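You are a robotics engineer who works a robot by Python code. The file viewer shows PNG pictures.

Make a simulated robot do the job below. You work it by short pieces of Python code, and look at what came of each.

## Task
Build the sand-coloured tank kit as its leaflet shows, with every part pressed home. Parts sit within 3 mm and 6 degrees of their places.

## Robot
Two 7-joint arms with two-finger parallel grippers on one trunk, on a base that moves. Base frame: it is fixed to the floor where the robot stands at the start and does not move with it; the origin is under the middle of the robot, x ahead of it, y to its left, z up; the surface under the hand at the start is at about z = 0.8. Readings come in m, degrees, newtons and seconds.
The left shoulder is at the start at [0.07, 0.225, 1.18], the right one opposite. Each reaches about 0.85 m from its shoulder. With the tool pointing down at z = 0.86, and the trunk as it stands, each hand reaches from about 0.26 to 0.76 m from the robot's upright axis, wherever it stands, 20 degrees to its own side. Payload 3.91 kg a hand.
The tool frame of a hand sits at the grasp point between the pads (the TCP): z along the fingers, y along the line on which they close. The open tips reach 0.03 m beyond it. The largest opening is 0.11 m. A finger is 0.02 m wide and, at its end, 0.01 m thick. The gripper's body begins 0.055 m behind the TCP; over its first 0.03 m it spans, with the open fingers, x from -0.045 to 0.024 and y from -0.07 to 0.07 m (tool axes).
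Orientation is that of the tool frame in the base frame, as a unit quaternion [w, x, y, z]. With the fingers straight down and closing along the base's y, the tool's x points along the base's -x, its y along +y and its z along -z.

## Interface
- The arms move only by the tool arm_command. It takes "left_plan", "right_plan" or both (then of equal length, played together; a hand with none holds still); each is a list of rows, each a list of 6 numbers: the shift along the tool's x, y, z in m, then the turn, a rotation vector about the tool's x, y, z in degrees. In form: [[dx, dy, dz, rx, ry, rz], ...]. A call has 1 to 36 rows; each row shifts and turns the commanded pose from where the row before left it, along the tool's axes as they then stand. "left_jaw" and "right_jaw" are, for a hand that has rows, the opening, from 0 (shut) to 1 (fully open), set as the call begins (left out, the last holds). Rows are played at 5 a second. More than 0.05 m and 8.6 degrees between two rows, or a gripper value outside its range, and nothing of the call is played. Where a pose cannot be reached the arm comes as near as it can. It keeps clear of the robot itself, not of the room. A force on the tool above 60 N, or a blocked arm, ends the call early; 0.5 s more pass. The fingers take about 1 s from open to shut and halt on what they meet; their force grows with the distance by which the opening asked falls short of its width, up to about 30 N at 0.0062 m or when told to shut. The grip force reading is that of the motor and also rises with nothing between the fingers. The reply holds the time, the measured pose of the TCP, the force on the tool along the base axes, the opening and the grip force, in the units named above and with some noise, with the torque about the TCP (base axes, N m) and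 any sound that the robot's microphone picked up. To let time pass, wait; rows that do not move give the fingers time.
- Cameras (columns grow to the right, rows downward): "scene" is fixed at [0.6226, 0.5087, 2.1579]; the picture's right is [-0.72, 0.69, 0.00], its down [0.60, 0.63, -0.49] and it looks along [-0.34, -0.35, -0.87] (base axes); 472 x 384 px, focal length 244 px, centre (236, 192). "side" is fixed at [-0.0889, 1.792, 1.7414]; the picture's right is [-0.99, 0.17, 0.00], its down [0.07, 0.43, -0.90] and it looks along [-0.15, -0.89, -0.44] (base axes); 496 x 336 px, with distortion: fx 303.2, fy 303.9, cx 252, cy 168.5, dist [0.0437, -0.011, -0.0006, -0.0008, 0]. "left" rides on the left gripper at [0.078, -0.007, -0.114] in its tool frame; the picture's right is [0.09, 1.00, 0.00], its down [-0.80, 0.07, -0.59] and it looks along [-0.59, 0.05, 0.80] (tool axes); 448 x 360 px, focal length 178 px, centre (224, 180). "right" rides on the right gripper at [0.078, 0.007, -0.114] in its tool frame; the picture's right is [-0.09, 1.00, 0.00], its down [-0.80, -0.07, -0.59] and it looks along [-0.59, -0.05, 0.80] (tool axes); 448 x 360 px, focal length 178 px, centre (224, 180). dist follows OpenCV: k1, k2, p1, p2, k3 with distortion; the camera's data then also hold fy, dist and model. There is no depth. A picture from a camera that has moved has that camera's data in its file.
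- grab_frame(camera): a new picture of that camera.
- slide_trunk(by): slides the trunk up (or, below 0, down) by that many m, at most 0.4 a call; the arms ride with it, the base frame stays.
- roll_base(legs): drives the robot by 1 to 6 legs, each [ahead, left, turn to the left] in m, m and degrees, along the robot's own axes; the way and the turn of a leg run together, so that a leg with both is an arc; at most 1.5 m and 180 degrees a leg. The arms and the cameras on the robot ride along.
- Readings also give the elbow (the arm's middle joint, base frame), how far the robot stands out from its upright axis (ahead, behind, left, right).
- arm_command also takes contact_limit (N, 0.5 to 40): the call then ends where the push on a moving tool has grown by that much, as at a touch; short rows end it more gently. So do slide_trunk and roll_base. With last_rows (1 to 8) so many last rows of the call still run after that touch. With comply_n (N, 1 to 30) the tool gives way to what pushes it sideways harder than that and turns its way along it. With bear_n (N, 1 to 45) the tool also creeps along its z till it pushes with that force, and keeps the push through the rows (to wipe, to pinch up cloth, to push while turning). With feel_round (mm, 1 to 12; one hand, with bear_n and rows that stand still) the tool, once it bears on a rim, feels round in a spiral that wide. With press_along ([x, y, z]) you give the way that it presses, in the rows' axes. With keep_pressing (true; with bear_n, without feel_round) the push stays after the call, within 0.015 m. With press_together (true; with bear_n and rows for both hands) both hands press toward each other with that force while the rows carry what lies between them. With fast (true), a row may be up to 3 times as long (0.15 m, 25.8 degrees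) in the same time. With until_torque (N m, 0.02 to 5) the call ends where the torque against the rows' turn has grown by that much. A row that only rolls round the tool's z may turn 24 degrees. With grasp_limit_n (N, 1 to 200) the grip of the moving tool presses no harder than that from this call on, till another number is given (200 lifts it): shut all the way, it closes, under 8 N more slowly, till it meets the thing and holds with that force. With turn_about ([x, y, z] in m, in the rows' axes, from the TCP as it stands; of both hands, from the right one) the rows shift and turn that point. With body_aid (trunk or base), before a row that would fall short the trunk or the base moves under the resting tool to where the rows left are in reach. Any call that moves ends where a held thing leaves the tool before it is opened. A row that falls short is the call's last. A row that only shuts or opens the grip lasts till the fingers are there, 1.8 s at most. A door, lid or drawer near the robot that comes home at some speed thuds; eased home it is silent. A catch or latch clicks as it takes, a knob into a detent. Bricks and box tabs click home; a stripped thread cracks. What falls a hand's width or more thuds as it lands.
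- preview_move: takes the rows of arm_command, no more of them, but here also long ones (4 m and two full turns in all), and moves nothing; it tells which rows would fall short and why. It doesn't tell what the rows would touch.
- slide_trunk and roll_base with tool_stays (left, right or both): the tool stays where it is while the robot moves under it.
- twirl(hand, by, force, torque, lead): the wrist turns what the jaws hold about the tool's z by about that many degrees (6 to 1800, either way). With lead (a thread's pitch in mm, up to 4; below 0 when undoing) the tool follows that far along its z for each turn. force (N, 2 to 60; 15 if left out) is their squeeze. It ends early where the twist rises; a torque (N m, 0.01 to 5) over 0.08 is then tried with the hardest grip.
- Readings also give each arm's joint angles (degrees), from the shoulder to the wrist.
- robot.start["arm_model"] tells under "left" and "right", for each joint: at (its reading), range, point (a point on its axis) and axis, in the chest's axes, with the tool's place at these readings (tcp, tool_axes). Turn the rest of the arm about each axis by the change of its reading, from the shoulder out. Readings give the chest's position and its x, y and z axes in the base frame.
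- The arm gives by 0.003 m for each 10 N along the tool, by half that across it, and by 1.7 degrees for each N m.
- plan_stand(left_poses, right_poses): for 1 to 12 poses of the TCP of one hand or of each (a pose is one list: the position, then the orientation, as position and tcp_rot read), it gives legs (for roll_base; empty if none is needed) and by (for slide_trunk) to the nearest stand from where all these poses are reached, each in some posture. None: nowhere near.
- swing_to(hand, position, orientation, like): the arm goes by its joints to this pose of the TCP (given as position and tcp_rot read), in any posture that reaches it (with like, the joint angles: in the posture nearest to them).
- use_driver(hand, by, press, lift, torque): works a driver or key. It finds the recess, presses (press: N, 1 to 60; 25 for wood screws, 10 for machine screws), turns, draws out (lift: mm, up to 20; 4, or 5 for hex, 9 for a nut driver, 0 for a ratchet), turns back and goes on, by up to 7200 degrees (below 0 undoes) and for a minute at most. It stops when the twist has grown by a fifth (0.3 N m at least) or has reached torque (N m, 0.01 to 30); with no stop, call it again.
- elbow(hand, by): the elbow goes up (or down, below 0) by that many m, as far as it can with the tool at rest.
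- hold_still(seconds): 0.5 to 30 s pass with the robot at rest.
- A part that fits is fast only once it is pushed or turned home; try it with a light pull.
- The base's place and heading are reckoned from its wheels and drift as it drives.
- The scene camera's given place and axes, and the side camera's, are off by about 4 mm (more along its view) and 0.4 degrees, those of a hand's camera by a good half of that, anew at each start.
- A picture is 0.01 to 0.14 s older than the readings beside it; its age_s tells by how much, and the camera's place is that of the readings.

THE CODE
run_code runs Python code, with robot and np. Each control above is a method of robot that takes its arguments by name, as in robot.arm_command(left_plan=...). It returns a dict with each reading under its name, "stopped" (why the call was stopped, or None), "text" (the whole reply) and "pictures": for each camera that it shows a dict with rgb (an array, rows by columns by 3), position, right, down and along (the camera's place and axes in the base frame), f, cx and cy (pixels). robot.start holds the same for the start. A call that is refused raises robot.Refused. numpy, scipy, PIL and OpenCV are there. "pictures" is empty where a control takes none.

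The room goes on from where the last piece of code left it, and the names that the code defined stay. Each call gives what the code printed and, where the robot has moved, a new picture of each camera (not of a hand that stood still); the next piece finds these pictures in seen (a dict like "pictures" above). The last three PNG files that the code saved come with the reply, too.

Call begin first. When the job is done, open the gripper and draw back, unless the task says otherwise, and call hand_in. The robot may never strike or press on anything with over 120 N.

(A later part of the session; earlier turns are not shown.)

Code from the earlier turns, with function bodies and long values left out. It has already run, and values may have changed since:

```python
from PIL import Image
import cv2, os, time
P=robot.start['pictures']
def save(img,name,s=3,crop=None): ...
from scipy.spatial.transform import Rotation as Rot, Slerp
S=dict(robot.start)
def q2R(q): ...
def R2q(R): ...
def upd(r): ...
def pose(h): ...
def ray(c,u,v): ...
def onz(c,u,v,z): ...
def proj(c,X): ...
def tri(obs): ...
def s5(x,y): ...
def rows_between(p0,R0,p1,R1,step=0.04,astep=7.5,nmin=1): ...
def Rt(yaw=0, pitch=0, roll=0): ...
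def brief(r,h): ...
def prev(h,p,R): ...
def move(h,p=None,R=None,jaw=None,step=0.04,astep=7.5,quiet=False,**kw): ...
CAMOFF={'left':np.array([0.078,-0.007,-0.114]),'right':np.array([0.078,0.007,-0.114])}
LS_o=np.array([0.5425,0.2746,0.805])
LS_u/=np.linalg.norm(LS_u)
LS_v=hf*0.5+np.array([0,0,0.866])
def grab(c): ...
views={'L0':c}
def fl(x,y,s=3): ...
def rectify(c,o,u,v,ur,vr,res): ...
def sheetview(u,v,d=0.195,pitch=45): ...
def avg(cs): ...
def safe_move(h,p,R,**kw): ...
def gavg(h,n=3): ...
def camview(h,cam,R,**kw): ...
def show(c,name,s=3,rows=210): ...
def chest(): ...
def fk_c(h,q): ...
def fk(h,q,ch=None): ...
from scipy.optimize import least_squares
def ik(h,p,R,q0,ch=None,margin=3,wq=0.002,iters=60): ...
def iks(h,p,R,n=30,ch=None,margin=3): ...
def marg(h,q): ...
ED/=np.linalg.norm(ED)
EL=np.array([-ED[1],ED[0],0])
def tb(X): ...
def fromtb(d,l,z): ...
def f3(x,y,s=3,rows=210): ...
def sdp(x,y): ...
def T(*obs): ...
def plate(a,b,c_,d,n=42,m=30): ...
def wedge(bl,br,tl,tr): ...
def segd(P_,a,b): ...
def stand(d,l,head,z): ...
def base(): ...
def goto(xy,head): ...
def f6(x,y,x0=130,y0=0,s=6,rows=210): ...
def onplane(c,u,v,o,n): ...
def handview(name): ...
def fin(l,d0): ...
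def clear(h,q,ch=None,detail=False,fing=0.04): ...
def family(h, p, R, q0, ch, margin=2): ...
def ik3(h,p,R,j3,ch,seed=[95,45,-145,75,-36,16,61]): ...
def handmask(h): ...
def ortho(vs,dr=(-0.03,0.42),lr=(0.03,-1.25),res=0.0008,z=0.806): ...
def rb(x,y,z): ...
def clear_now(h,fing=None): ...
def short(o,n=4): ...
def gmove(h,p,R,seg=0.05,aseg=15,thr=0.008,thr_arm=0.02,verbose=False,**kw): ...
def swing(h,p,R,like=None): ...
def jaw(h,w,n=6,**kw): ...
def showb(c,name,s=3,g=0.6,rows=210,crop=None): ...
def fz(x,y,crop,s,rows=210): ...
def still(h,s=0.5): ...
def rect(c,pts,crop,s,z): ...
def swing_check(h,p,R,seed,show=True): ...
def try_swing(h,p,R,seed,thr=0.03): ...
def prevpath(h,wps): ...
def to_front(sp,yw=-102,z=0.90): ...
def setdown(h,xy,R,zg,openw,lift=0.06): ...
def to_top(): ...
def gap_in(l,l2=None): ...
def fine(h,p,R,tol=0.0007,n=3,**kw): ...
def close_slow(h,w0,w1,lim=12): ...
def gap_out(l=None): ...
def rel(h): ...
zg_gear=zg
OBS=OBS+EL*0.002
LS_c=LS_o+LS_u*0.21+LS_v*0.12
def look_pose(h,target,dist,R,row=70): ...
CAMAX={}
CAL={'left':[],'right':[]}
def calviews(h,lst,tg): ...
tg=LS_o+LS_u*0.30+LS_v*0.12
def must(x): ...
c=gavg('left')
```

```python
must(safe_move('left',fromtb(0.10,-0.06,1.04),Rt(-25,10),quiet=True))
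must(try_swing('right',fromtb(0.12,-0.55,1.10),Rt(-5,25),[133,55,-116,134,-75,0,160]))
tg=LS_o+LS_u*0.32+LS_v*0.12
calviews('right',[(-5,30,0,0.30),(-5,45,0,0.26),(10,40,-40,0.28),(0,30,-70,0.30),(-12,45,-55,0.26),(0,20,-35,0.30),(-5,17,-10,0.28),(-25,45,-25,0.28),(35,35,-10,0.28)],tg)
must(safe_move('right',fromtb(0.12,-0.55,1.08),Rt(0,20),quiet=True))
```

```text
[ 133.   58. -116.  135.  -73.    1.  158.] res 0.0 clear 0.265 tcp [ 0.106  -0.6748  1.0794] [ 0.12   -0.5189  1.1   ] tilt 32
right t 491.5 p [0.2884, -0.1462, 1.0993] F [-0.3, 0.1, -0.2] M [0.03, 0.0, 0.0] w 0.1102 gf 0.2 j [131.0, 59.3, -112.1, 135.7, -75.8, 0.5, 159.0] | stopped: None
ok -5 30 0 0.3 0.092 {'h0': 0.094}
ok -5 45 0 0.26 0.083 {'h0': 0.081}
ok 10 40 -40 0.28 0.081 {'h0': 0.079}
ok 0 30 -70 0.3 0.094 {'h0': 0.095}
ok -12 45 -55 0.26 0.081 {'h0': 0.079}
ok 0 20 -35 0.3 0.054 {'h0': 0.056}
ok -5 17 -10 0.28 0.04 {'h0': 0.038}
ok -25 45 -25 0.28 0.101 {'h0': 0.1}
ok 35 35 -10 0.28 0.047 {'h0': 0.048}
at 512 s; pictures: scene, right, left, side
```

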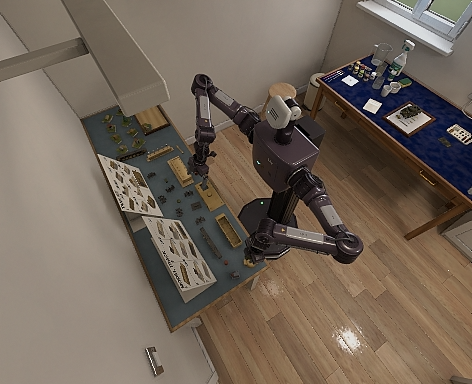

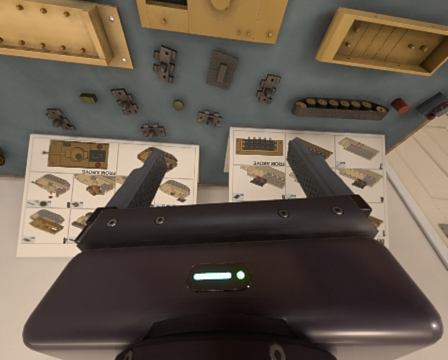

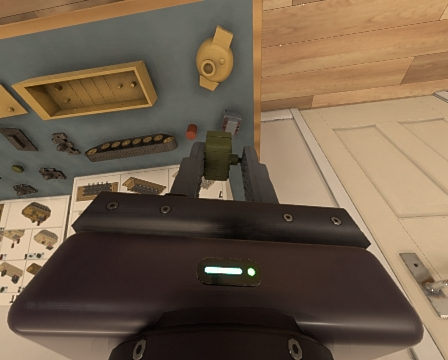

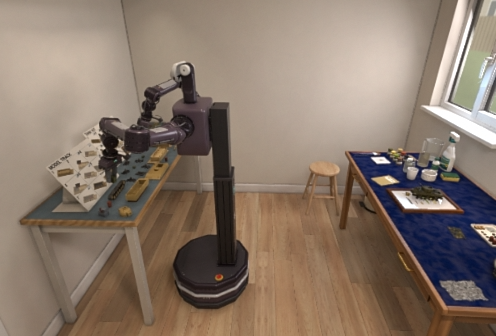

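```python
DELTA={'left':np.zeros(6),'right':np.zeros(6)}
def corr(c,d):
    A=np.array([c['right'],c['down'],c['along']]).T
    U_,_,Vt=np.linalg.svd(A);A=U_@Vt
    B=A@Rot.from_rotvec(d[3:]).as_matrix();o=dict(c)
    o['position']=c['position']+A@d[:3];o['right'],o['down'],o['along']=B.T;return o
def maskfor(h,held=False):
    m=handmask(h).copy()
    if held: m[120:210,160:290]=1
    m[:3]=1;m[:,:3]=1;m[:,-3:]=1
    return m
allv=[('left',c) for c in CAL['left']]+[('right',c) for c in CAL['right']]
def calib(o,u,v,it):
    res=0.0006;ur=(0.0,0.42);vr=(0.0,0.29)
    U,V=np.meshgrid(np.arange(ur[0],ur[1],res),np.arange(vr[1],vr[0],-res));X=o+U[...,None]*u+V[...,None]*v
    ims=[];ms=[];cams=[]
    for i,(h,c) in enumerate(allv):
        cc=corr(c,DELTA[h]);cams.append(cc)
        uv=proj(cc,X).astype(np.float32)-0.5
        g=cv2.cvtColor(c['rgb'],cv2.COLOR_RGB2GRAY).astype(np.float32)
        ims.append(cv2.GaussianBlur(cv2.remap(g,uv[...,0],uv[...,1],cv2.INTER_CUBIC),(0,0),1.8))
        mm=maskfor(h,h=='left')
        if h=='right' and i-len(CAL['left'])<3: mm[90:,330:]=1
        ms.append(cv2.remap(1-mm,uv[...,0],uv[...,1],cv2.INTER_NEAREST))
    ref=10;W=20;SR=14 if it==0 else 5
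    mref=cv2.erode(ms[ref],np.ones((2*W+1,2*W+1),np.uint8));mref[:W+SR+1]=0;mref[-W-SR-1:]=0;mref[:,:W+SR+1]=0;mref[:,-W-SR-1:]=0
    pts=cv2.goodFeaturesToTrack(ims[ref],110,0.02,22,mask=mref,blockSize=15)[:,0].astype(int)
    obs=[]
    for j,(x,y) in enumerate(pts):
        t=ims[ref][y-W:y+W+1,x-W:x+W+1]
        for i,im in enumerate(ims):
            if not ms[i][y-W-3:y+W+4,x-W-3:x+W+4].all():continue
            m=cv2.matchTemplate(im[y-W-SR:y+W+SR+1,x-W-SR:x+W+SR+1],t,cv2.TM_CCOEFF_NORMED)
            a,b=np.unravel_index(m.argmax(),m.shape)
            if m[a,b]<0.9 or a in (0,2*SR) or b in (0,2*SR):continue
            dy=(m[a-1,b]-m[a+1,b])/(2*(m[a-1,b]-2*m[a,b]+m[a+1,b]));dx=(m[a,b-1]-m[a,b+1])/(2*(m[a,b-1]-2*m[a,b]+m[a,b+1]))
            XX=o+(ur[0]+(x+b-SR+dx)*res)*u+(vr[1]-(y+a-SR+dy)*res)*v
            obs.append((i,j,*proj(cams[i],XX)))
    obs=np.array(obs);I=obs[:,0].astype(int);J=obs[:,1].astype(int);n=np.cross(u,v)
    x0=np.r_[DELTA['left'],DELTA['right'],0,0,0,np.c_[ur[0]+pts[:,0]*res,vr[1]-pts[:,1]*res].ravel()]
    def f(x):
        ab=x[15:].reshape(-1,2);Xs=o+ab[:,:1]*u+ab[:,1:]*v+(x[12]+x[13]*ab[:,:1]+x[14]*ab[:,1:])*n
        r=np.zeros((len(obs),2))
        for i,(h,c) in enumerate(allv):
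            k=I==i
            r[k]=proj(corr(c,x[0:6] if h=='left' else x[6:12]),Xs[J[k]])-obs[k,2:]
        return r.ravel()
    s=least_squares(f,x0,loss='soft_l1',f_scale=0.3,x_scale=1e-3)
    r=f(s.x).reshape(-1,2)
    print(len(obs),'rms before',np.sqrt((f(x0)**2).mean()).round(3),'after',np.sqrt((r**2).mean()).round(3))
    print('per view',[ (int((I==i).sum()),r[I==i].mean(0).round(2).tolist()) for i in range(len(allv))])
    DELTA['left']=s.x[:6];DELTA['right']=s.x[6:12]
    for h in DELTA: print(h,'t cam mm',(DELTA[h][:3]*1000).round(2),'in tool',(CAMAX[h].T@DELTA[h][:3]*1000).round(2),'rot deg',np.degrees(DELTA[h][3:]).round(3))
    x=s.x;u2=u+x[13]*n;v2=v+x[14]*n
    return o+x[12]*n,u2/np.linalg.norm(u2),v2/np.linalg.norm(v2)
pl=(LS_o,LS_u,LS_v/np.linalg.norm(LS_v))
for it in range(2): pl=calib(*pl,it)
print(pl)
```

```text
1334 rms before 0.847 after 0.478
per view [(71, [-0.26, 0.03]), (55, [0.7, -0.19]), (57, [-0.26, 0.13]), (48, [0.16, 0.11]), (37, [0.47, 0.79]), (22, [-1.11, -0.85]), (29, [-1.15, 0.46]), (53, [0.12, -0.27]), (83, [-0.36, 0.39]), (61, [-0.0, -0.98]), (82, [0.09, -0.06]), (53, [-0.28, -1.12]), (64, [0.61, 0.03]), (68, [-0.31, 0.38]), (78, [0.13, -0.43]), (68, [-0.12, 0.35]), (51, [0.12, -0.02]), (64, [-0.03, -0.0]), (43, [0.01, -0.43]), (49, [0.11, 0.05]), (80, [0.74, 0.03]), (62, [-0.96, 0.05]), (56, [-0.16, 0.19])]
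left t cam mm [ 1.13 -0.01 -1.04] in tool [ 0.73  1.07 -0.83] rot deg [-0.129  0.126 -0.249]
right t cam mm [-1.84 -0.58 -0.61] in tool [ 0.99 -1.75 -0.14] rot deg [-0.392  0.002  0.014]
1426 rms before 0.5 after 0.48
per view [(78, [-0.28, 0.02]), (59, [0.7, -0.18]), (60, [-0.26, 0.15]), (51, [0.17, 0.12]), (40, [0.47, 0.79]), (23, [-1.09, -0.83]), (31, [-1.15, 0.48]), (56, [0.13, -0.27]), (90, [-0.35, 0.38]), (67, [-0.01, -0.98]), (90, [0.09, -0.07]), (56, [-0.29, -1.1]), (69, [0.61, 0.03]), (72, [-0.31, 0.39]), (85, [0.13, -0.42]), (71, [-0.13, 0.35]), (54, [0.11, -0.0]), (65, [-0.03, -0.01]), (46, [0.0, -0.43]), (52, [0.12, 0.04]), (86, [0.73, 0.04]), (67, [-0.95, 0.04]), (58, [-0.15, 0.21])]
left t cam mm [ 1.09 -0.09 -1.09] in tool [ 0.81  1.02 -0.83] rot deg [-0.148  0.133 -0.252]
right t cam mm [-1.84 -0.53 -0.59] in tool [ 0.94 -1.76 -0.16] rot deg [-0.385  0.009  0.003]
(array([0.544 , 0.2743, 0.8041]), array([-0.1714, -0.9852, -0.0009]), array([ 0.4914, -0.0863,  0.8667]))
at 512 s; pictures: none, as the robot has not moved
```

```python
cs=[grab('right') for i in range(10)]
A=[np.array([c['right'],c['down'],c['along']]).T for c in cs]
print(np.array([c['position']-cs[0]['position'] for c in cs])*1000)
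print(np.array([np.degrees(Rot.from_matrix(A[0].T@a).as_rotvec()) for a in A]).round(3))
g=[cv2.cvtColor(c['rgb'],cv2.COLOR_RGB2GRAY).astype(np.float32)[:130] for c in cs]
print([np.round(cv2.phaseCorrelate(g[0],x)[0],2) for x in g], (g[1]-g[0]).std())
```

```text
[[0. 0. 0.]
 [0. 0. 0.]
 [0. 0. 0.]
 [0. 0. 0.]
 [0. 0. 0.]
 [0. 0. 0.]
 [0. 0. 0.]
 [0. 0. 0.]
 [0. 0. 0.]
 [0. 0. 0.]]
[[ 0.  0. -0.]
 [ 0.  0. -0.]
 [ 0.  0. -0.]
 [ 0.  0. -0.]
 [ 0.  0. -0.]
 [ 0.  0. -0.]
 [ 0.  0. -0.]
 [ 0.  0. -0.]
 [ 0.  0. -0.]
 [ 0.  0. -0.]]
[array([0. , 0.5]), array([0.01, 0.5 ]), array([-0.  ,  0.49]), array([0. , 0.5]), array([-0.  ,  0.51]), array([0. , 0.5]), array([-0.02,  0.5 ]), array([0. , 0.5]), array([0. , 0.5]), array([-0. ,  0.5])] 1.2816254
at 512 s; pictures: none, as the robot has not moved
```

```python
def hn(g): 
    w=cv2.createHanningWindow(g.shape[::-1],cv2.CV_32F);return g*w
def cmpviews(cs):
    X=onz(cs[0],224,70,0.805)
    def rr(c): return cv2.cvtColor(rectify(c,X,-EL,ED,(-0.12,0.12),(-0.06,0.06),0.0005),cv2.COLOR_RGB2GRAY).astype(np.float32)
    g0=rr(cs[0]);A0=np.array([cs[0]['right'],cs[0]['down'],cs[0]['along']]).T
    for c in cs:
        w=np.eye(2,3,dtype=np.float32);_,w=cv2.findTransformECC(g0,rr(c),w,cv2.MOTION_TRANSLATION,(3,100,1e-6),None,3)
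        A=np.array([c['right'],c['down'],c['along']]).T
        print(((c['position']-cs[0]['position'])*1000).round(1),np.degrees(Rot.from_matrix(A0.T@A).as_rotvec()).round(2),'apparent shift mm',(w[:,2]*0.5).round(2))
cs=[]
for i in range(5):
    upd(robot.hold_still(seconds=0.5));cs.append(grab('right'))
for row in [[0.004,0,0,0,0,0],[-0.004,0,0,0,0,0],[0,0.004,0,0,0,0],[0,-0.004,0,0,0,0],[0,0,0.004,0,0,0],[0,0,-0.004,0,0,0],[0,0,0,0,0,3],[0,0,0,0,0,-3]]:
    upd(robot.arm_command(right_plan=[row]));upd(robot.hold_still(seconds=0.5));cs.append(grab('right'))
cmpviews(cs)
```

```text
[0. 0. 0.] [-0.  0. -0.] apparent shift mm [0. 0.]
[ 0.1  0.  -0.1] [ 0.03  0.01 -0.01] apparent shift mm [-0.02  0.07]
[ 0.2  0.  -0.1] [ 0.03  0.02 -0.02] apparent shift mm [0.04 0.07]
[ 0.2  0.  -0.1] [ 0.03  0.01 -0.02] apparent shift mm [0.05 0.06]
[ 0.2  0.  -0.1] [ 0.03  0.01 -0.01] apparent shift mm [0.02 0.07]
[-3.2  0.1 -1.2] [-0.01  0.06 -0.09] apparent shift mm [-0.01 -0.17]
[0.7 0.3 0.2] [ 0.02  0.11 -0.05] apparent shift mm [-0.87 -0.05]
[ 1.   3.7 -0.2] [0.06 0.07 0.  ] apparent shift mm [ 0.17 -0.05]
[ 0.9  0.4 -0.9] [ 0.13 -0.07  0.01] apparent shift mm [-0.04  1.05]
[ 2.8  0.1 -3. ] [ 0.06 -0.07 -0.01] apparent shift mm [ 0.5  -0.09]
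[ 3.3 -1.  -0.2] [ 0.05 -0.06 -0.01] apparent shift mm [ 0.85 -1.22]
[2.8 3.4 0.9] [ 0.16 -1.76  1.95] apparent shift mm [ 0.68 -0.24]
[ 2.7 -1.2  0. ] [ 0.21  0.17 -0.13] apparent shift mm [ 0.14 -0.19]
at 523 s; pictures: scene, side
```

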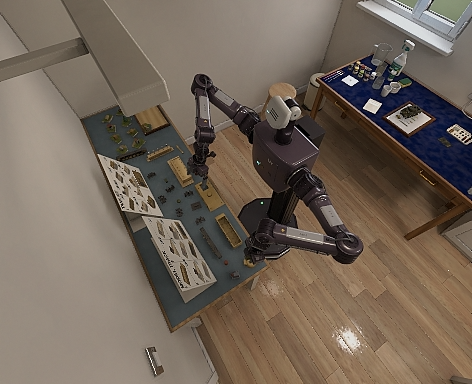

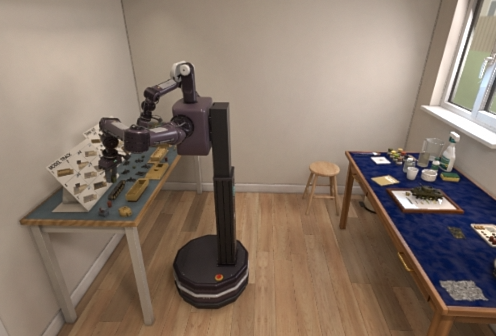

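```python
def campose(h,p,R,c):
    o=dict(c);o['position']=p+R@CAMOFF[h];o['right'],o['down'],o['along']=CAMAX[h]@R.T;return o
def toolpose(h,c):
    A=np.array([c['right'],c['down'],c['along']]).T;R=A@np.linalg.inv(CAMAX[h].T);U_,_,Vt=np.linalg.svd(R);R=U_@Vt
    return c['position']-R@CAMOFF[h],R
p,R=toolpose('right',cs[4]);out=[campose('right',p,R,cs[4])]
for row,c in zip([[0.004,0,0,0,0,0],[-0.004,0,0,0,0,0],[0,0.004,0,0,0,0],[0,-0.004,0,0,0,0],[0,0,0.004,0,0,0],[0,0,-0.004,0,0,0],[0,0,0,0,0,3],[0,0,0,0,0,-3]],cs[5:]):
    p=p+R@np.array(row[:3]);R=R@Rot.from_rotvec(np.radians(row[3:])).as_matrix();out.append(campose('right',p,R,c))
cmpviews(out)
```

```text
[0. 0. 0.] [-0. -0. -0.] apparent shift mm [0. 0.]
[-3.8  0.  -1.4] [-0. -0. -0.] apparent shift mm [0.2  0.47]
[0. 0. 0.] [-0. -0. -0.] apparent shift mm [-0.01  0.4 ]
[0. 4. 0.] [-0. -0. -0.] apparent shift mm [0.39 0.36]
[0. 0. 0.] [-0. -0. -0.] apparent shift mm [-0.13  0.54]
[ 1.4  0.  -3.8] [-0. -0. -0.] apparent shift mm [0.38 1.15]
[0. 0. 0.] [-0. -0. -0.] apparent shift mm [0.02 1.83]
[0.5 4.1 0.2] [-0.   -1.78  2.41] apparent shift mm [-1.24  1.56]
[0. 0. 0.] [0. 0. 0.] apparent shift mm [-0.21  1.19]
at 523 s; pictures: none, as the robot has not moved
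```

```python
def gavg(h,n=3): 
    c=avg([grab(h) for i in range(n)]);c['tool']=toolpose(h,c);return corr(c,DELTA[h])
def under_poses(hold,look,yawH,pitH,yawL,pitL,at,dist=0.15,tip=0.04,rollL=0):
    Rh=Rt(yawH,pitH);ph=at-Rh[:,2]*tip
    Rl=Rt(yawL,pitL,rollL);pl_=look_pose(look,at,dist,Rl,row=55)
    return ph,Rh,pl_,Rl
for at in [fromtb(0.14,-0.36,1.10),fromtb(0.18,-0.36,1.05)]:
  for yH,pH,yL,pL in [(-95,80,70,85),(-90,75,65,85),(-85,85,60,75)]:
    ph,Rh,pl_,Rl=under_poses('left','right',yH,pH,yL,pL,at)
    print(tb(at),yH,pH,yL,pL,prev('left',ph,Rh)['text'][:80],'|',prev('right',pl_,Rl)['text'][:80],tb(ph),tb(pl_))
```

```text
[ 0.14 -0.36  1.1 ] -95 80 70 85 every row is in reach | every row is in reach [ 0.1352 -0.3209  1.1069] [ 0.1426 -0.39    1.1773]
[ 0.14 -0.36  1.1 ] -90 75 65 85 every row is in reach | every row is in reach [ 0.132  -0.3222  1.1104] [ 0.1399 -0.3901  1.1773]
[ 0.14 -0.36  1.1 ] -85 85 60 75 every row is in reach | every row is in reach [ 0.1283 -0.3219  1.1035] [ 0.1416 -0.3768  1.1812]
[ 0.18 -0.36  1.05] -95 80 70 85 every row is in reach | every row is in reach [ 0.1752 -0.3209  1.0569] [ 0.1826 -0.39    1.1273]
[ 0.18 -0.36  1.05] -90 75 65 85 every row is in reach | every row is in reach [ 0.172  -0.3222  1.0604] [ 0.1799 -0.3901  1.1273]
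[ 0.18 -0.36  1.05] -85 85 60 75 every row is in reach | every row is in reach [ 0.1683 -0.3219  1.0535] [ 0.1816 -0.3768  1.1312]
at 523 s; pictures: scene, side
```

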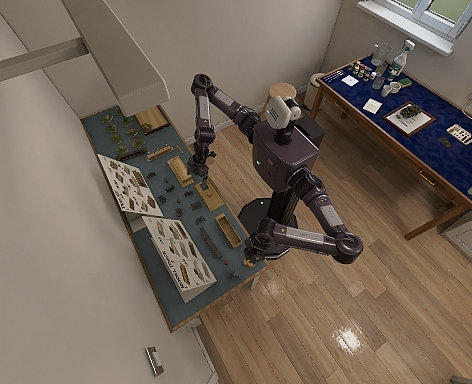

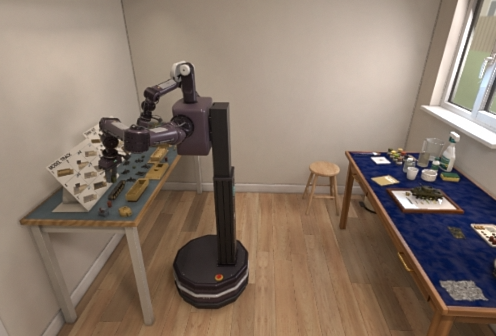

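```python
def underview(hold='left',look='right',tip=0.04,dist=0.15,at=None):
    at=fromtb(0.16,-0.36,1.08) if at is None else at
    if hold=='left': ph,Rh,pl_,Rl=under_poses('left','right',-95,80,70,85,at,dist,tip)
    else: ph,Rh,pl_,Rl=under_poses('right','left',71,80,-94,85,at,dist,tip)
    must(safe_move(look,pl_-Rl[:,2]*0.12,Rl,quiet=True))
    must(safe_move(hold,ph,Rh,quiet=True))
    must(safe_move(look,pl_,Rl,quiet=True))
    upd(robot.hold_still(seconds=0.5))
    c=gavg(look,6);c2=gavg(hold,2)
    return c,c2['tool'],(pl_-Rl[:,2]*0.14,Rl)
def under_img(c,tp,z,name,half=0.035,g=0.55):
    p,R=tp
    im=rectify(c,p+R[:,2]*z,R[:,0],R[:,1],(-half,half),(-half,half),half/500)
    im=(255*(im/255.)**g).astype(np.uint8)
    for t in np.arange(-half,half+1e-6,0.005):
        k=int((t+half)/(half/500));cv2.line(im,(k,0),(k,12),(255,0,0),1);cv2.line(im,(0,k),(12,k),(255,0,0),1)
    cv2.line(im,(500,0),(500,40),(255,255,0),1);cv2.line(im,(0,500),(40,500),(255,255,0),1)
    cv2.putText(im,'+x right, +y up',(20,980),0,0.7,(255,255,0))
    Image.fromarray(im).save(name)
c,tp,back=underview()
views['gear_under']=(c,tp)
under_img(c,tp,zg_gear-0.8,'a.png')
```

```text
at 532 s; pictures: scene, right, left, side, a.png
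```

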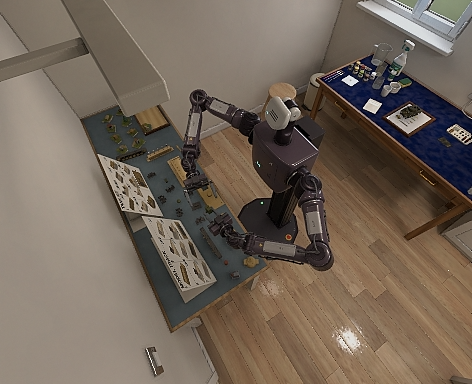

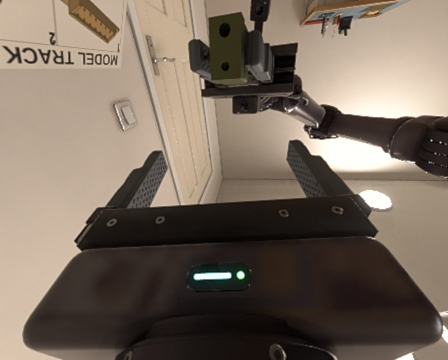

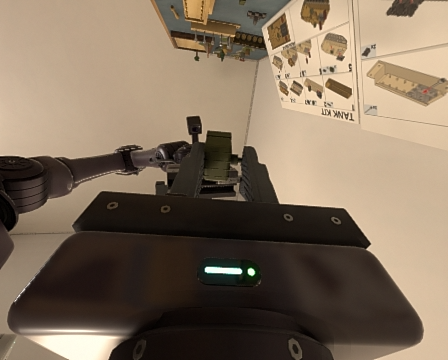

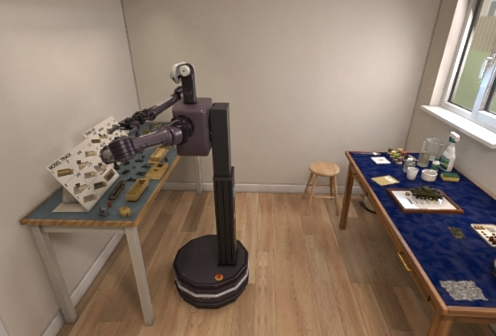

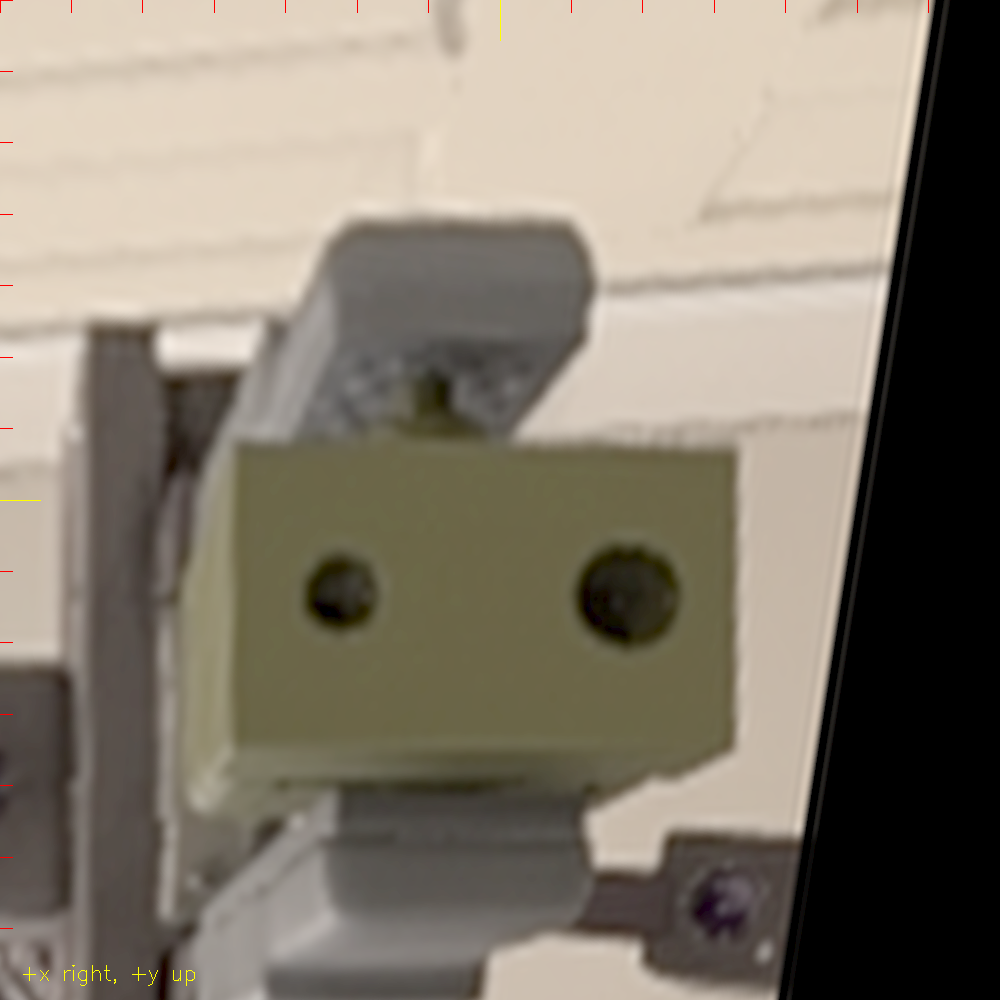

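```python
must(safe_move('right',*back,quiet=True))
must(safe_move('left',fromtb(0.10,-0.05,1.04),Rt(-25,10),quiet=True))
HV=[]
for cam,R in [((0.075,-0.355,1.02),Rt(-5,-5)),((0.08,-0.24,1.02),Rt(10,-5)),((-0.03,-0.30,0.99),Rt(0,12))]:
    c=camview('right',fromtb(*cam),R,quiet=True);must(c);HV.append(c)
def plan_img(c,z,dr,lr,res,name=None,g=0.7):
    im=rectify(c,fromtb(0,0,z),-EL,ED,(-lr[0],-lr[1]),dr,res);im=(255*(im/255.)**g).astype(np.uint8)
    if name: Image.fromarray(im).save(name)
    return im
def plan_pt(x,y,dr,lr,res): return np.array([dr[1]-(y)*res,lr[0]-(x)*res])
for c,n in zip(HV,'abc'): showb(c,n+'.png',4,g=0.8,rows=170,crop=(60,0,400,170))
```

```text
at 545 s; pictures: scene, right, left, side, a.png, b.png, c.png
```

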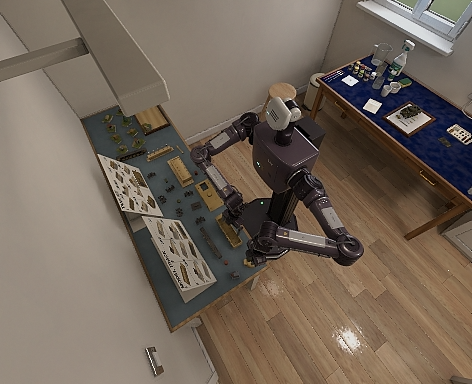

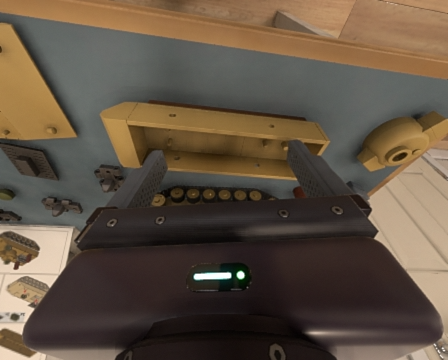

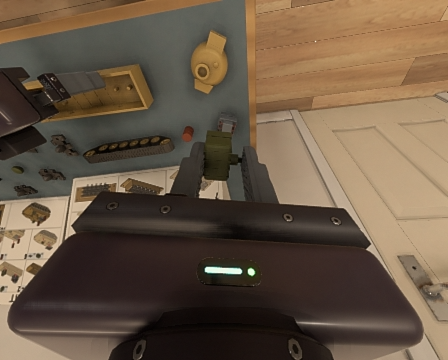

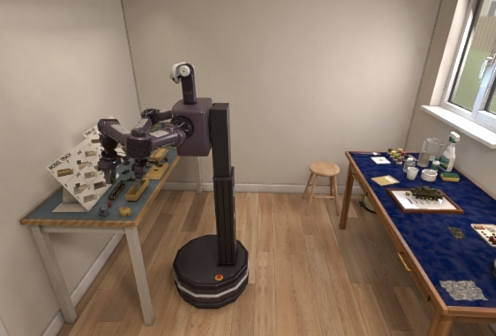

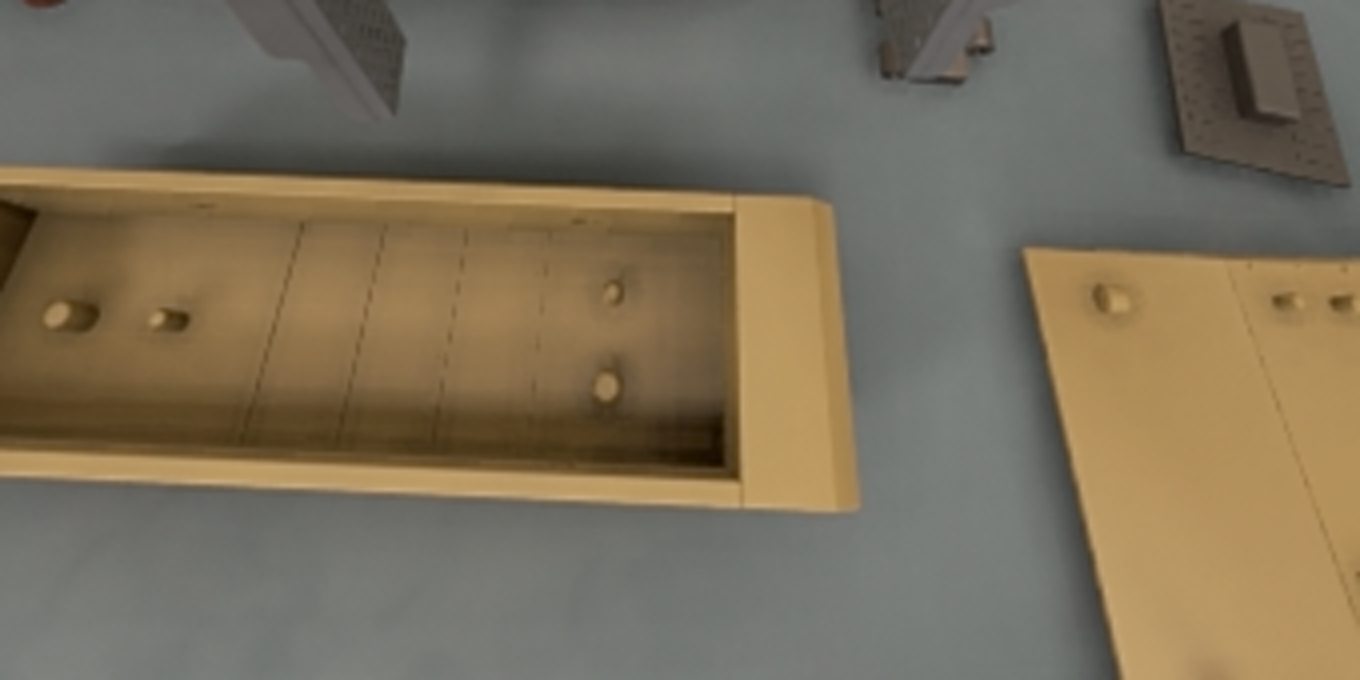

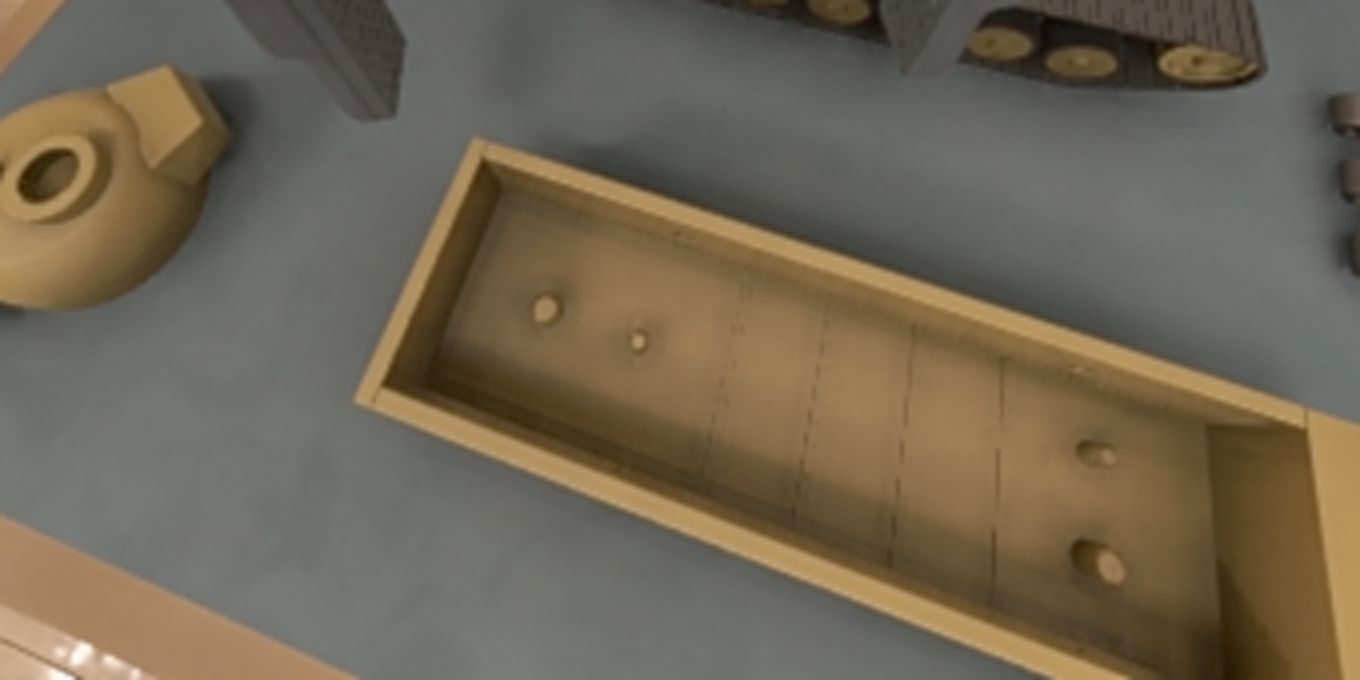

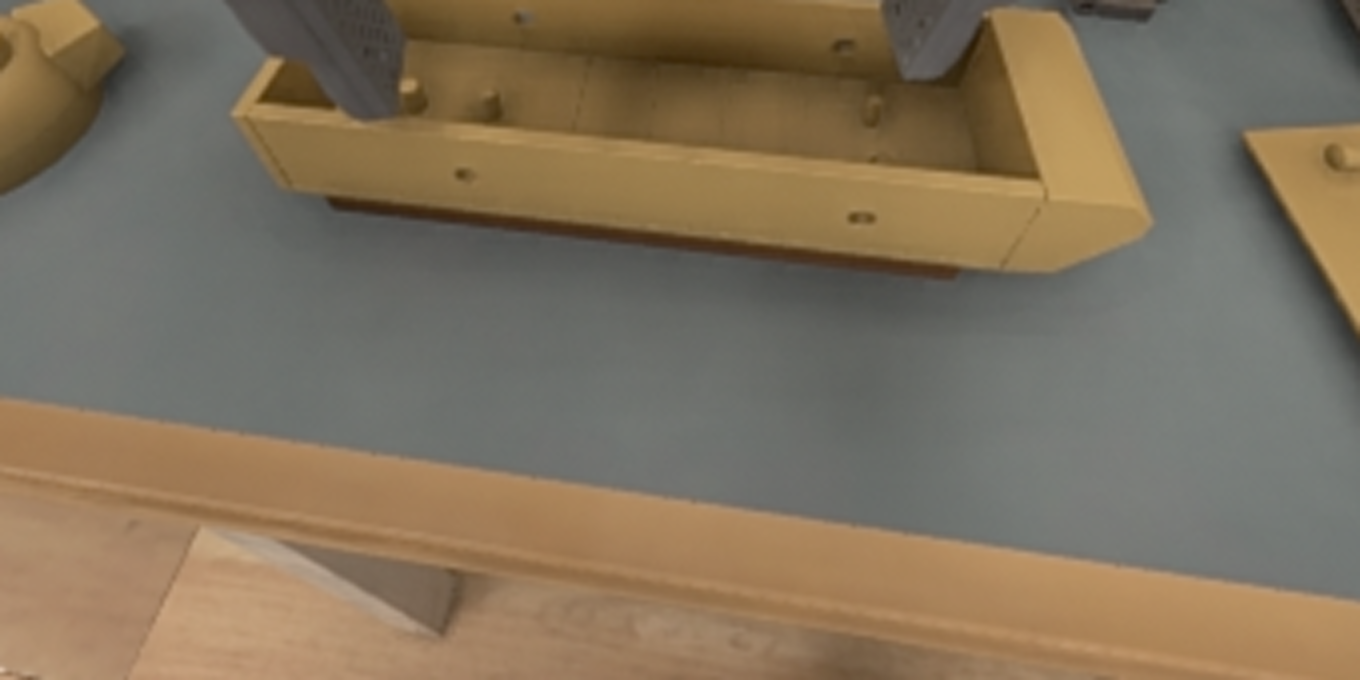

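```python
def g4(i,x,y): return (HV[i],*fz(x,y,(60,0),4,170))
for n,o in dict(
 seam_far=[(0,735,196),(1,1305,409),(2,988,9)],
 seam_near=[(0,743,508),(2,1046,195)],
 rear_near=[(1,354,403),(2,232,116)],
 rear_far=[(1,475,138),(2,271,57)],
 nose_near=[(0,860,510),(2,1152,222)],
 nose_top_near=[(0,840,510),(2,1137,207)],
 pegE_big=[(0,58,316),(1,545,309),(2,409,86)],
 pegE_small=[(0,159,318),(1,638,341),(2,490,96)],
 pegG_small=[(0,612,293),(1,1105,457),(2,875,100)],
 pegG_big=[(0,607,386),(1,1110,567)],
 hole_far_rear_in=[(0,203,206),(1,684,233),(2,523,17)],
 hole_far_front_in=[(0,580,221),(1,1080,369),(2,844,46)],
 floor_line_far=[(0,302,224),(1,744,287),(2,588,57)],
 floor_front_far=[(1,1208,424),(2,958,82)],
 ).items():
    X,e=tri([g4(*a) for a in o]);print(n,tb(X),e)
```

```text
seam_far [ 0.1185 -0.3722  0.8482] [0.0006, 0.0004, 0.0003]
seam_near [ 0.061  -0.3716  0.8493] [0.0001, 0.0001]
rear_near [ 0.0612 -0.1847  0.8488] [0.0003, 0.0003]
rear_far [ 0.1197 -0.1611  0.8083] [0.0131, 0.0131]
nose_near [ 0.0608 -0.3952  0.8433] [0.0001, 0.0001]
nose_top_near [ 0.0611 -0.3904  0.848 ] [0.0, 0.0]
pegE_big [ 0.0902 -0.2122  0.8288] [0.0008, 0.0003, 0.0007]
pegE_small [ 0.0904 -0.2358  0.8275] [0.0011, 0.0003, 0.0009]
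pegG_small [ 0.0996 -0.3434  0.8278] [0.0003, 0.0006, 0.0006]
pegG_big [ 0.08   -0.3434  0.8279] [0.0004, 0.0004]
hole_far_rear_in [ 0.1159 -0.2397  0.8333] [0.0003, 0.0001, 0.0004]
hole_far_front_in [ 0.1149 -0.3352  0.8329] [0.0008, 0.0003, 0.0007]
floor_line_far [ 0.1129 -0.259   0.8199] [0.0021, 0.0027, 0.0008]
floor_front_far [ 0.114  -0.37    0.8216] [0.0004, 0.0004]
at 545 s; pictures: none, as the robot has not moved
```

```python
from scipy.ndimage import map_coordinates, gaussian_filter
def frame(d,l,th,z=0.0):
    # th: yaw of the x axis in degrees, measured from the table's depth axis
    a=np.radians(th);x=ED*np.cos(a)+EL*np.sin(a);y=np.array([-x[1],x[0],0]);o=fromtb(d,l,z)
    return o,np.array([x,y,[0,0,1.]]).T
def segpts(segs,step=0.003):
    Ps=[];Ts=[]
    for a,b in segs:
        a=np.array(a,float);b=np.array(b,float);L=np.linalg.norm(b-a);n=max(1,int(L/step))
        for s in (np.arange(n)+0.5)/n: Ps.append(a+(b-a)*s);Ts.append((b-a)/L)
    return np.array(Ps),np.array(Ts)
def circ(x,y,z,r,a0=0,a1=360,n=16):
    a=np.radians(np.linspace(a0,a1,n+1));p=np.c_[x+r*np.cos(a),y+r*np.sin(a),np.full(n+1,z)]
    return [(p[i],p[i+1]) for i in range(n)]
def poly(pts,close=True): return [(pts[i],pts[(i+1)%len(pts)]) for i in range(len(pts)-(0 if close else 1))]
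def edgefit(c,fr,x0,segs,mask=None,search=(3,2,1.2),step=0.002,scale=None,verbose=True,ming=0.02):
    img=np.log(c['rgb'].astype(np.float32)+12)
    Pm,Tm=segpts(segs,step);x=np.array(x0,float)
    for sr in search:
        o,R=fr(*x);X=Pm@R.T+o;uv=proj(c,X);t=proj(c,X+Tm@R.T*1e-4)-uv;t/=np.linalg.norm(t,axis=1)[:,None];nr=np.c_[-t[:,1],t[:,0]]
        s=np.arange(-sr-0.6,sr+0.61,0.1);Q=uv[:,None]+s[None,:,None]*nr[:,None]
        prof=0
        for k in (-0.7,0,0.7):
            Qk=Q+k*t[:,None]
            prof=prof+np.stack([map_coordinates(img[...,ch],[Qk[...,1]-0.5,Qk[...,0]-0.5],order=3,mode='nearest') for ch in range(3)],-1)/3
        pr=np.exp(prof);g=np.linalg.norm(pr[:,12:]-pr[:,:-12],axis=-1)/np.linalg.norm(pr.mean(1),axis=-1)[:,None]
        k=g.argmax(1);off=s[6:-6][k];gm=g.max(1)
        ok=(k>0)&(k<g.shape[1]-1)&(gm>ming)&(uv[:,0]>4)&(uv[:,0]<444)&(uv[:,1]>3)&(uv[:,1]<356)
        if mask is not None: ok&=mask[np.clip(uv[:,1].astype(int),0,359),np.clip(uv[:,0].astype(int),0,447)]==0
        tg=uv+off[:,None]*nr;w=np.sqrt(np.minimum(gm,0.3)/0.3)
        def f(x):
            o,R=fr(*x);return (((proj(c,Pm@R.T+o)-tg)*nr).sum(1)*w)[ok]
        sol=least_squares(f,x,loss='cauchy',f_scale=0.3,x_scale='jac');x=sol.x
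    if verbose: print('fit',np.round(x,4),'n',int(ok.sum()),'/',len(ok),'rms px',np.sqrt((f(x)**2).mean()).round(2))
    return x
def overlay(c,items,name,s=6,pad=12,g=0.7,crop=None):
    L=[]
    for (o,R),segs,col in items:
        for a,b in segs: L.append((proj(c,np.array([a,b],float)@R.T+o),col))
    if crop is None:
        a=np.vstack([l for l,_ in L]);crop=(int(max(0,a[:,0].min()-pad)),int(max(0,a[:,1].min()-pad)),int(min(448,a[:,0].max()+pad)),int(min(360,a[:,1].max()+pad)))
    x0,y0,x1,y1=crop
    if s is None: s=int(min(1400/(x1-x0),1000/(y1-y0),16))
    im=(255*(c['rgb'][y0:y1,x0:x1]/255.)**g).astype(np.uint8);im=cv2.resize(im,None,fx=s,fy=s,interpolation=cv2.INTER_CUBIC)
    for l,col in L:
        q=((l-[x0,y0])*s-0.5)*16;cv2.line(im,tuple(q[0].astype(int)),tuple(q[1].astype(int)),col,1,cv2.LINE_AA,4)
    Image.fromarray(np.ascontiguousarray(im[::-1,::-1])).save(name)
    return lambda x,y:(x1-x/s,y1-y/s)
ZR=0.849
def hull_rim(W=0.029,Wi=0.025,xs=0.187,z=None):
    z=ZR if z is None else z
    return poly([(0.205,-W,z),(0,-W,z),(0,W,z),(0.205,W,z)],False)+poly([(0.004,-Wi,z),(0.004,Wi,z),(xs,Wi,z),(xs,-Wi,z)])
HP=[]
for i in (0,1):
    x=edgefit(HV[i],frame,[0.09,-0.1847,-90],hull_rim(),handmask('right'));HP.append(x)
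    o,R=frame(*x)
    pts={0:dict(Eb=(58,316),Es=(159,318),Gs=(612,293),Gb=(607,386)),1:dict(Eb=(545,309),Es=(638,341),Gs=(1105,457),Gb=(1110,567))}[i]
    print({k:(R.T@(onz(*g4(i,*p),0.828)-o))[:2].round(4).tolist() for k,p in pts.items()})
    overlay(HV[i],[((o,R),hull_rim(),(255,0,0))],'ab'[i]+'.png',None)
```

```text
fit [  0.0908  -0.1847 -90.266 ] n 434 / 465 rms px 0.27
{'Eb': [0.0261, -0.0], 'Es': [0.0504, 0.0004], 'Gs': [0.1586, 0.0098], 'Gb': [0.1588, -0.0097]}
fit [  0.0902  -0.1842 -90.2765] n 403 / 465 rms px 0.12
{'Eb': [0.0278, -0.0002], 'Es': [0.0516, 0.0001], 'Gs': [0.1585, 0.0098], 'Gb': [0.1592, -0.0098]}
at 545 s; pictures: a.png, b.png
```

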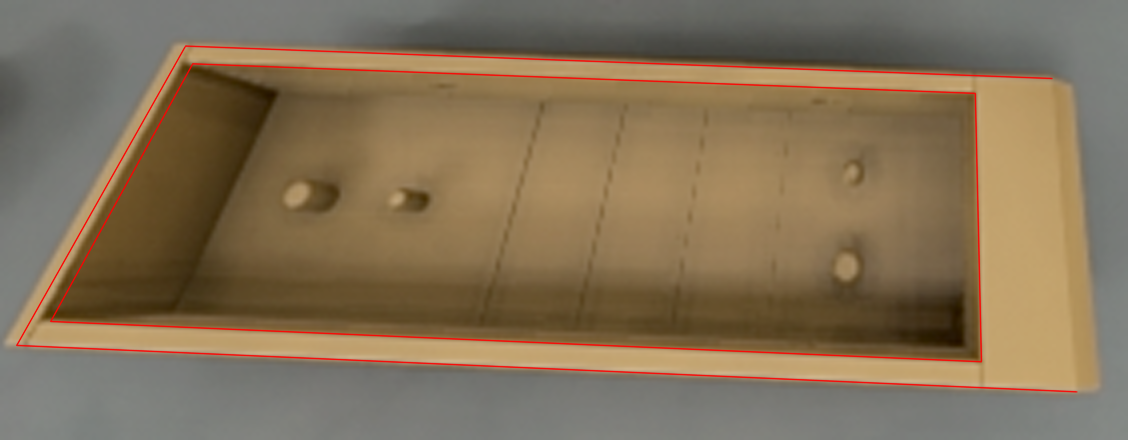

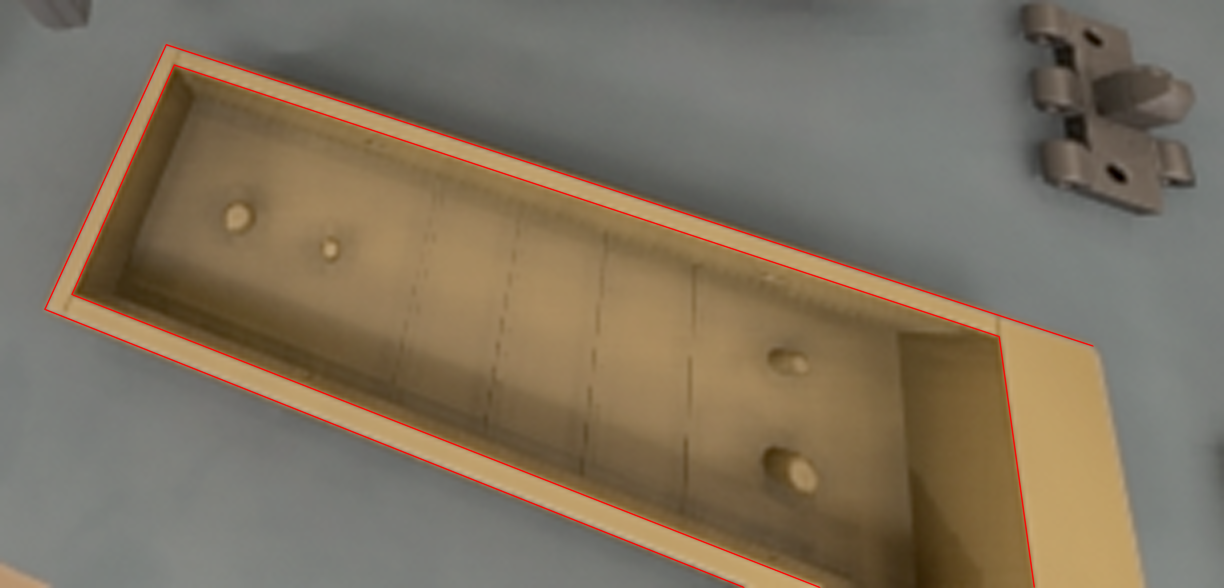

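```python
must(safe_move('right',fromtb(0.10,-0.33,1.02),Rt(0,10),quiet=True))
must(safe_move('right',fromtb(0.10,-0.62,1.05),Rt(0,10),quiet=True))
HX=np.array([0.0903,-0.1844,-90.27])
def place_pose(HX,xy,zt,off,yaw_rel=90):
    # tool pose that puts tool-frame point off (x,y) over hull-frame point xy; yaw_rel: tool yaw relative to the hull's heading
    o,R=frame(*HX);X=o+R@np.array([xy[0],xy[1],0]);hd=np.degrees(np.arctan2(R[1,0],R[0,0]))
    Rtool=Rt(hd+yaw_rel,0);p=X-Rtool@np.array([off[0],off[1],0]);p[2]=zt;return p,Rtool
p,R=place_pose(HX,(0.1587,0),0.905,(-0.001,-0.0064))
must(safe_move('left',p+[0,0,0.06],R,quiet=True));must(safe_move('left',p,R))
upd(robot.hold_still(seconds=0.5));c=gavg('left')
def intool(c,u,v,z):
    p,R=c['tool'];return R.T@(onplane(c,u,v,p+R[:,2]*z,R[:,2])-p)
showb(c,'a.png',10,crop=(170,0,290,110),g=0.7)
def heldmask(h,x0=165,x1=285,y0=122):
    m=handmask(h).copy() ;m[:188 if h=='left' else 190]=0;m[y0:,x0:x1]=1;return m
x=edgefit(c,frame,HX,hull_rim(),heldmask('left'))
overlay(c,[(frame(*x),hull_rim()+circ(0.1587,-0.0098,0.828,0.003)+circ(0.1587,0.0098,0.828,0.002),(255,0,0))],'b.png',None)
```

```text
NOT MOVED right [0.3152 0.0724 1.02  ] right hand would fall short: row 1 (row 1: joint 5, 7 at its end (1 is at the shoulder); short by 0.012 m and 0.0 degrees; another posture of the arm reaches the last pose; with body_aid the robot looks for a place from which the rows are in reach)
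Traceback (most recent call last):
  File "code84", line 2, in <module>
    must(safe_move('right',fromtb(0.10,-0.33,1.02),Rt(0,10),quiet=True))
    ~~~~^^^^^^^^^^^^^^^^^^^^^^^^^^^^^^^^^^^^^^^^^^^^^^^^^^^^^^^^^^^^^^^^
  File "code73", line 3, in must
    if x is None or x is False: raise RuntimeError('move not done')
                                ^^^^^^^^^^^^^^^^^^^^^^^^^^^^^^^^^^^
RuntimeError: move not done
at 545 s; pictures: scene, side
```

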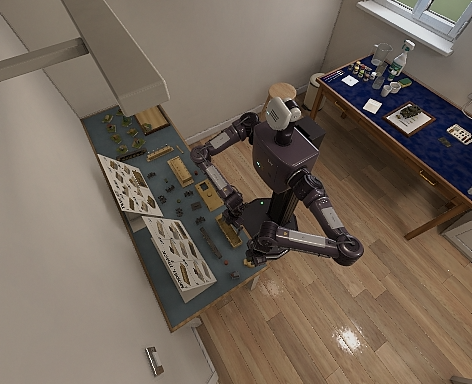

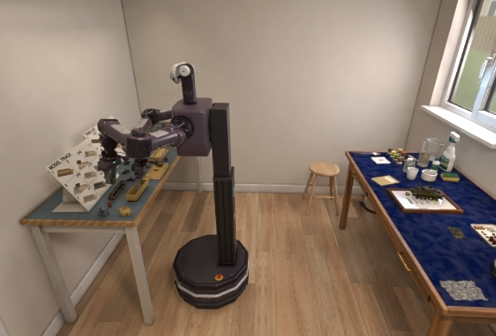

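```python
must(safe_move('right',fromtb(0.10,-0.33,1.0),Rt(25,10),quiet=True))
must(safe_move('right',fromtb(0.10,-0.64,1.05),Rt(15,10),quiet=True))
HX=np.array([0.0903,-0.1844,-90.27])
def place_pose(HX,xy,zt,off,yaw_rel=90):
    o,R=frame(*HX);X=o+R@np.array([xy[0],xy[1],0]);hd=np.degrees(np.arctan2(R[1,0],R[0,0]))
    Rtool=Rt(hd+yaw_rel,0);p=X-Rtool@np.array([off[0],off[1],0]);p[2]=zt;return p,Rtool
def intool(c,u,v,z):
    p,R=c['tool'];return R.T@(onplane(c,u,v,p+R[:,2]*z,R[:,2])-p)
def heldmask(h,x0=165,x1=285,y0=122):
    m=handmask(h).copy() ;m[:188 if h=='left' else 190]=0;m[y0:,x0:x1]=1;return m
p,R=place_pose(HX,(0.1587,0),0.905,(-0.001,-0.0064))
print(prevpath('left',[(p+[0,0,0.05],R),(p-[0,0,0.046],R)]))
for z in (0.95,0.86):
    pp=p.copy();pp[2]=z
    print([q.round(0) for q in sorted(iks('left',pp,R,12),key=lambda q:-marg('left',q))[:4]])
```

```text
left hand would fall short: row 2 (row 2: joint 5, 7 at its end (1 is at the shoulder); short by 0.037 m and 2.0 degrees; another posture of the arm reaches the last pose; with body_aid the robot looks for a place from which the rows are in reach)
[array([ 131.,   -4., -141.,  112.,  -28.,   22., -162.]), array([ 123.,    3., -133.,  110.,  -42.,   19., -168.]), array([ 123.,    4., -132.,  110.,  -43.,   19., -169.]), array([ 122.,    4., -132.,  110.,  -44.,   18., -169.])]
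[array([   3.,   -3.,  -32.,  105.,   -2., -109.,   33.]), array([   5.,    0.,  -36.,  105.,    9., -109.,   26.]), array([   7.,    2.,  -39.,  105.,   18., -109.,   22.]), array([ 76.,  17., -98.,  96., -80., -15., 168.])]
at 549 s; pictures: scene, right, side
```

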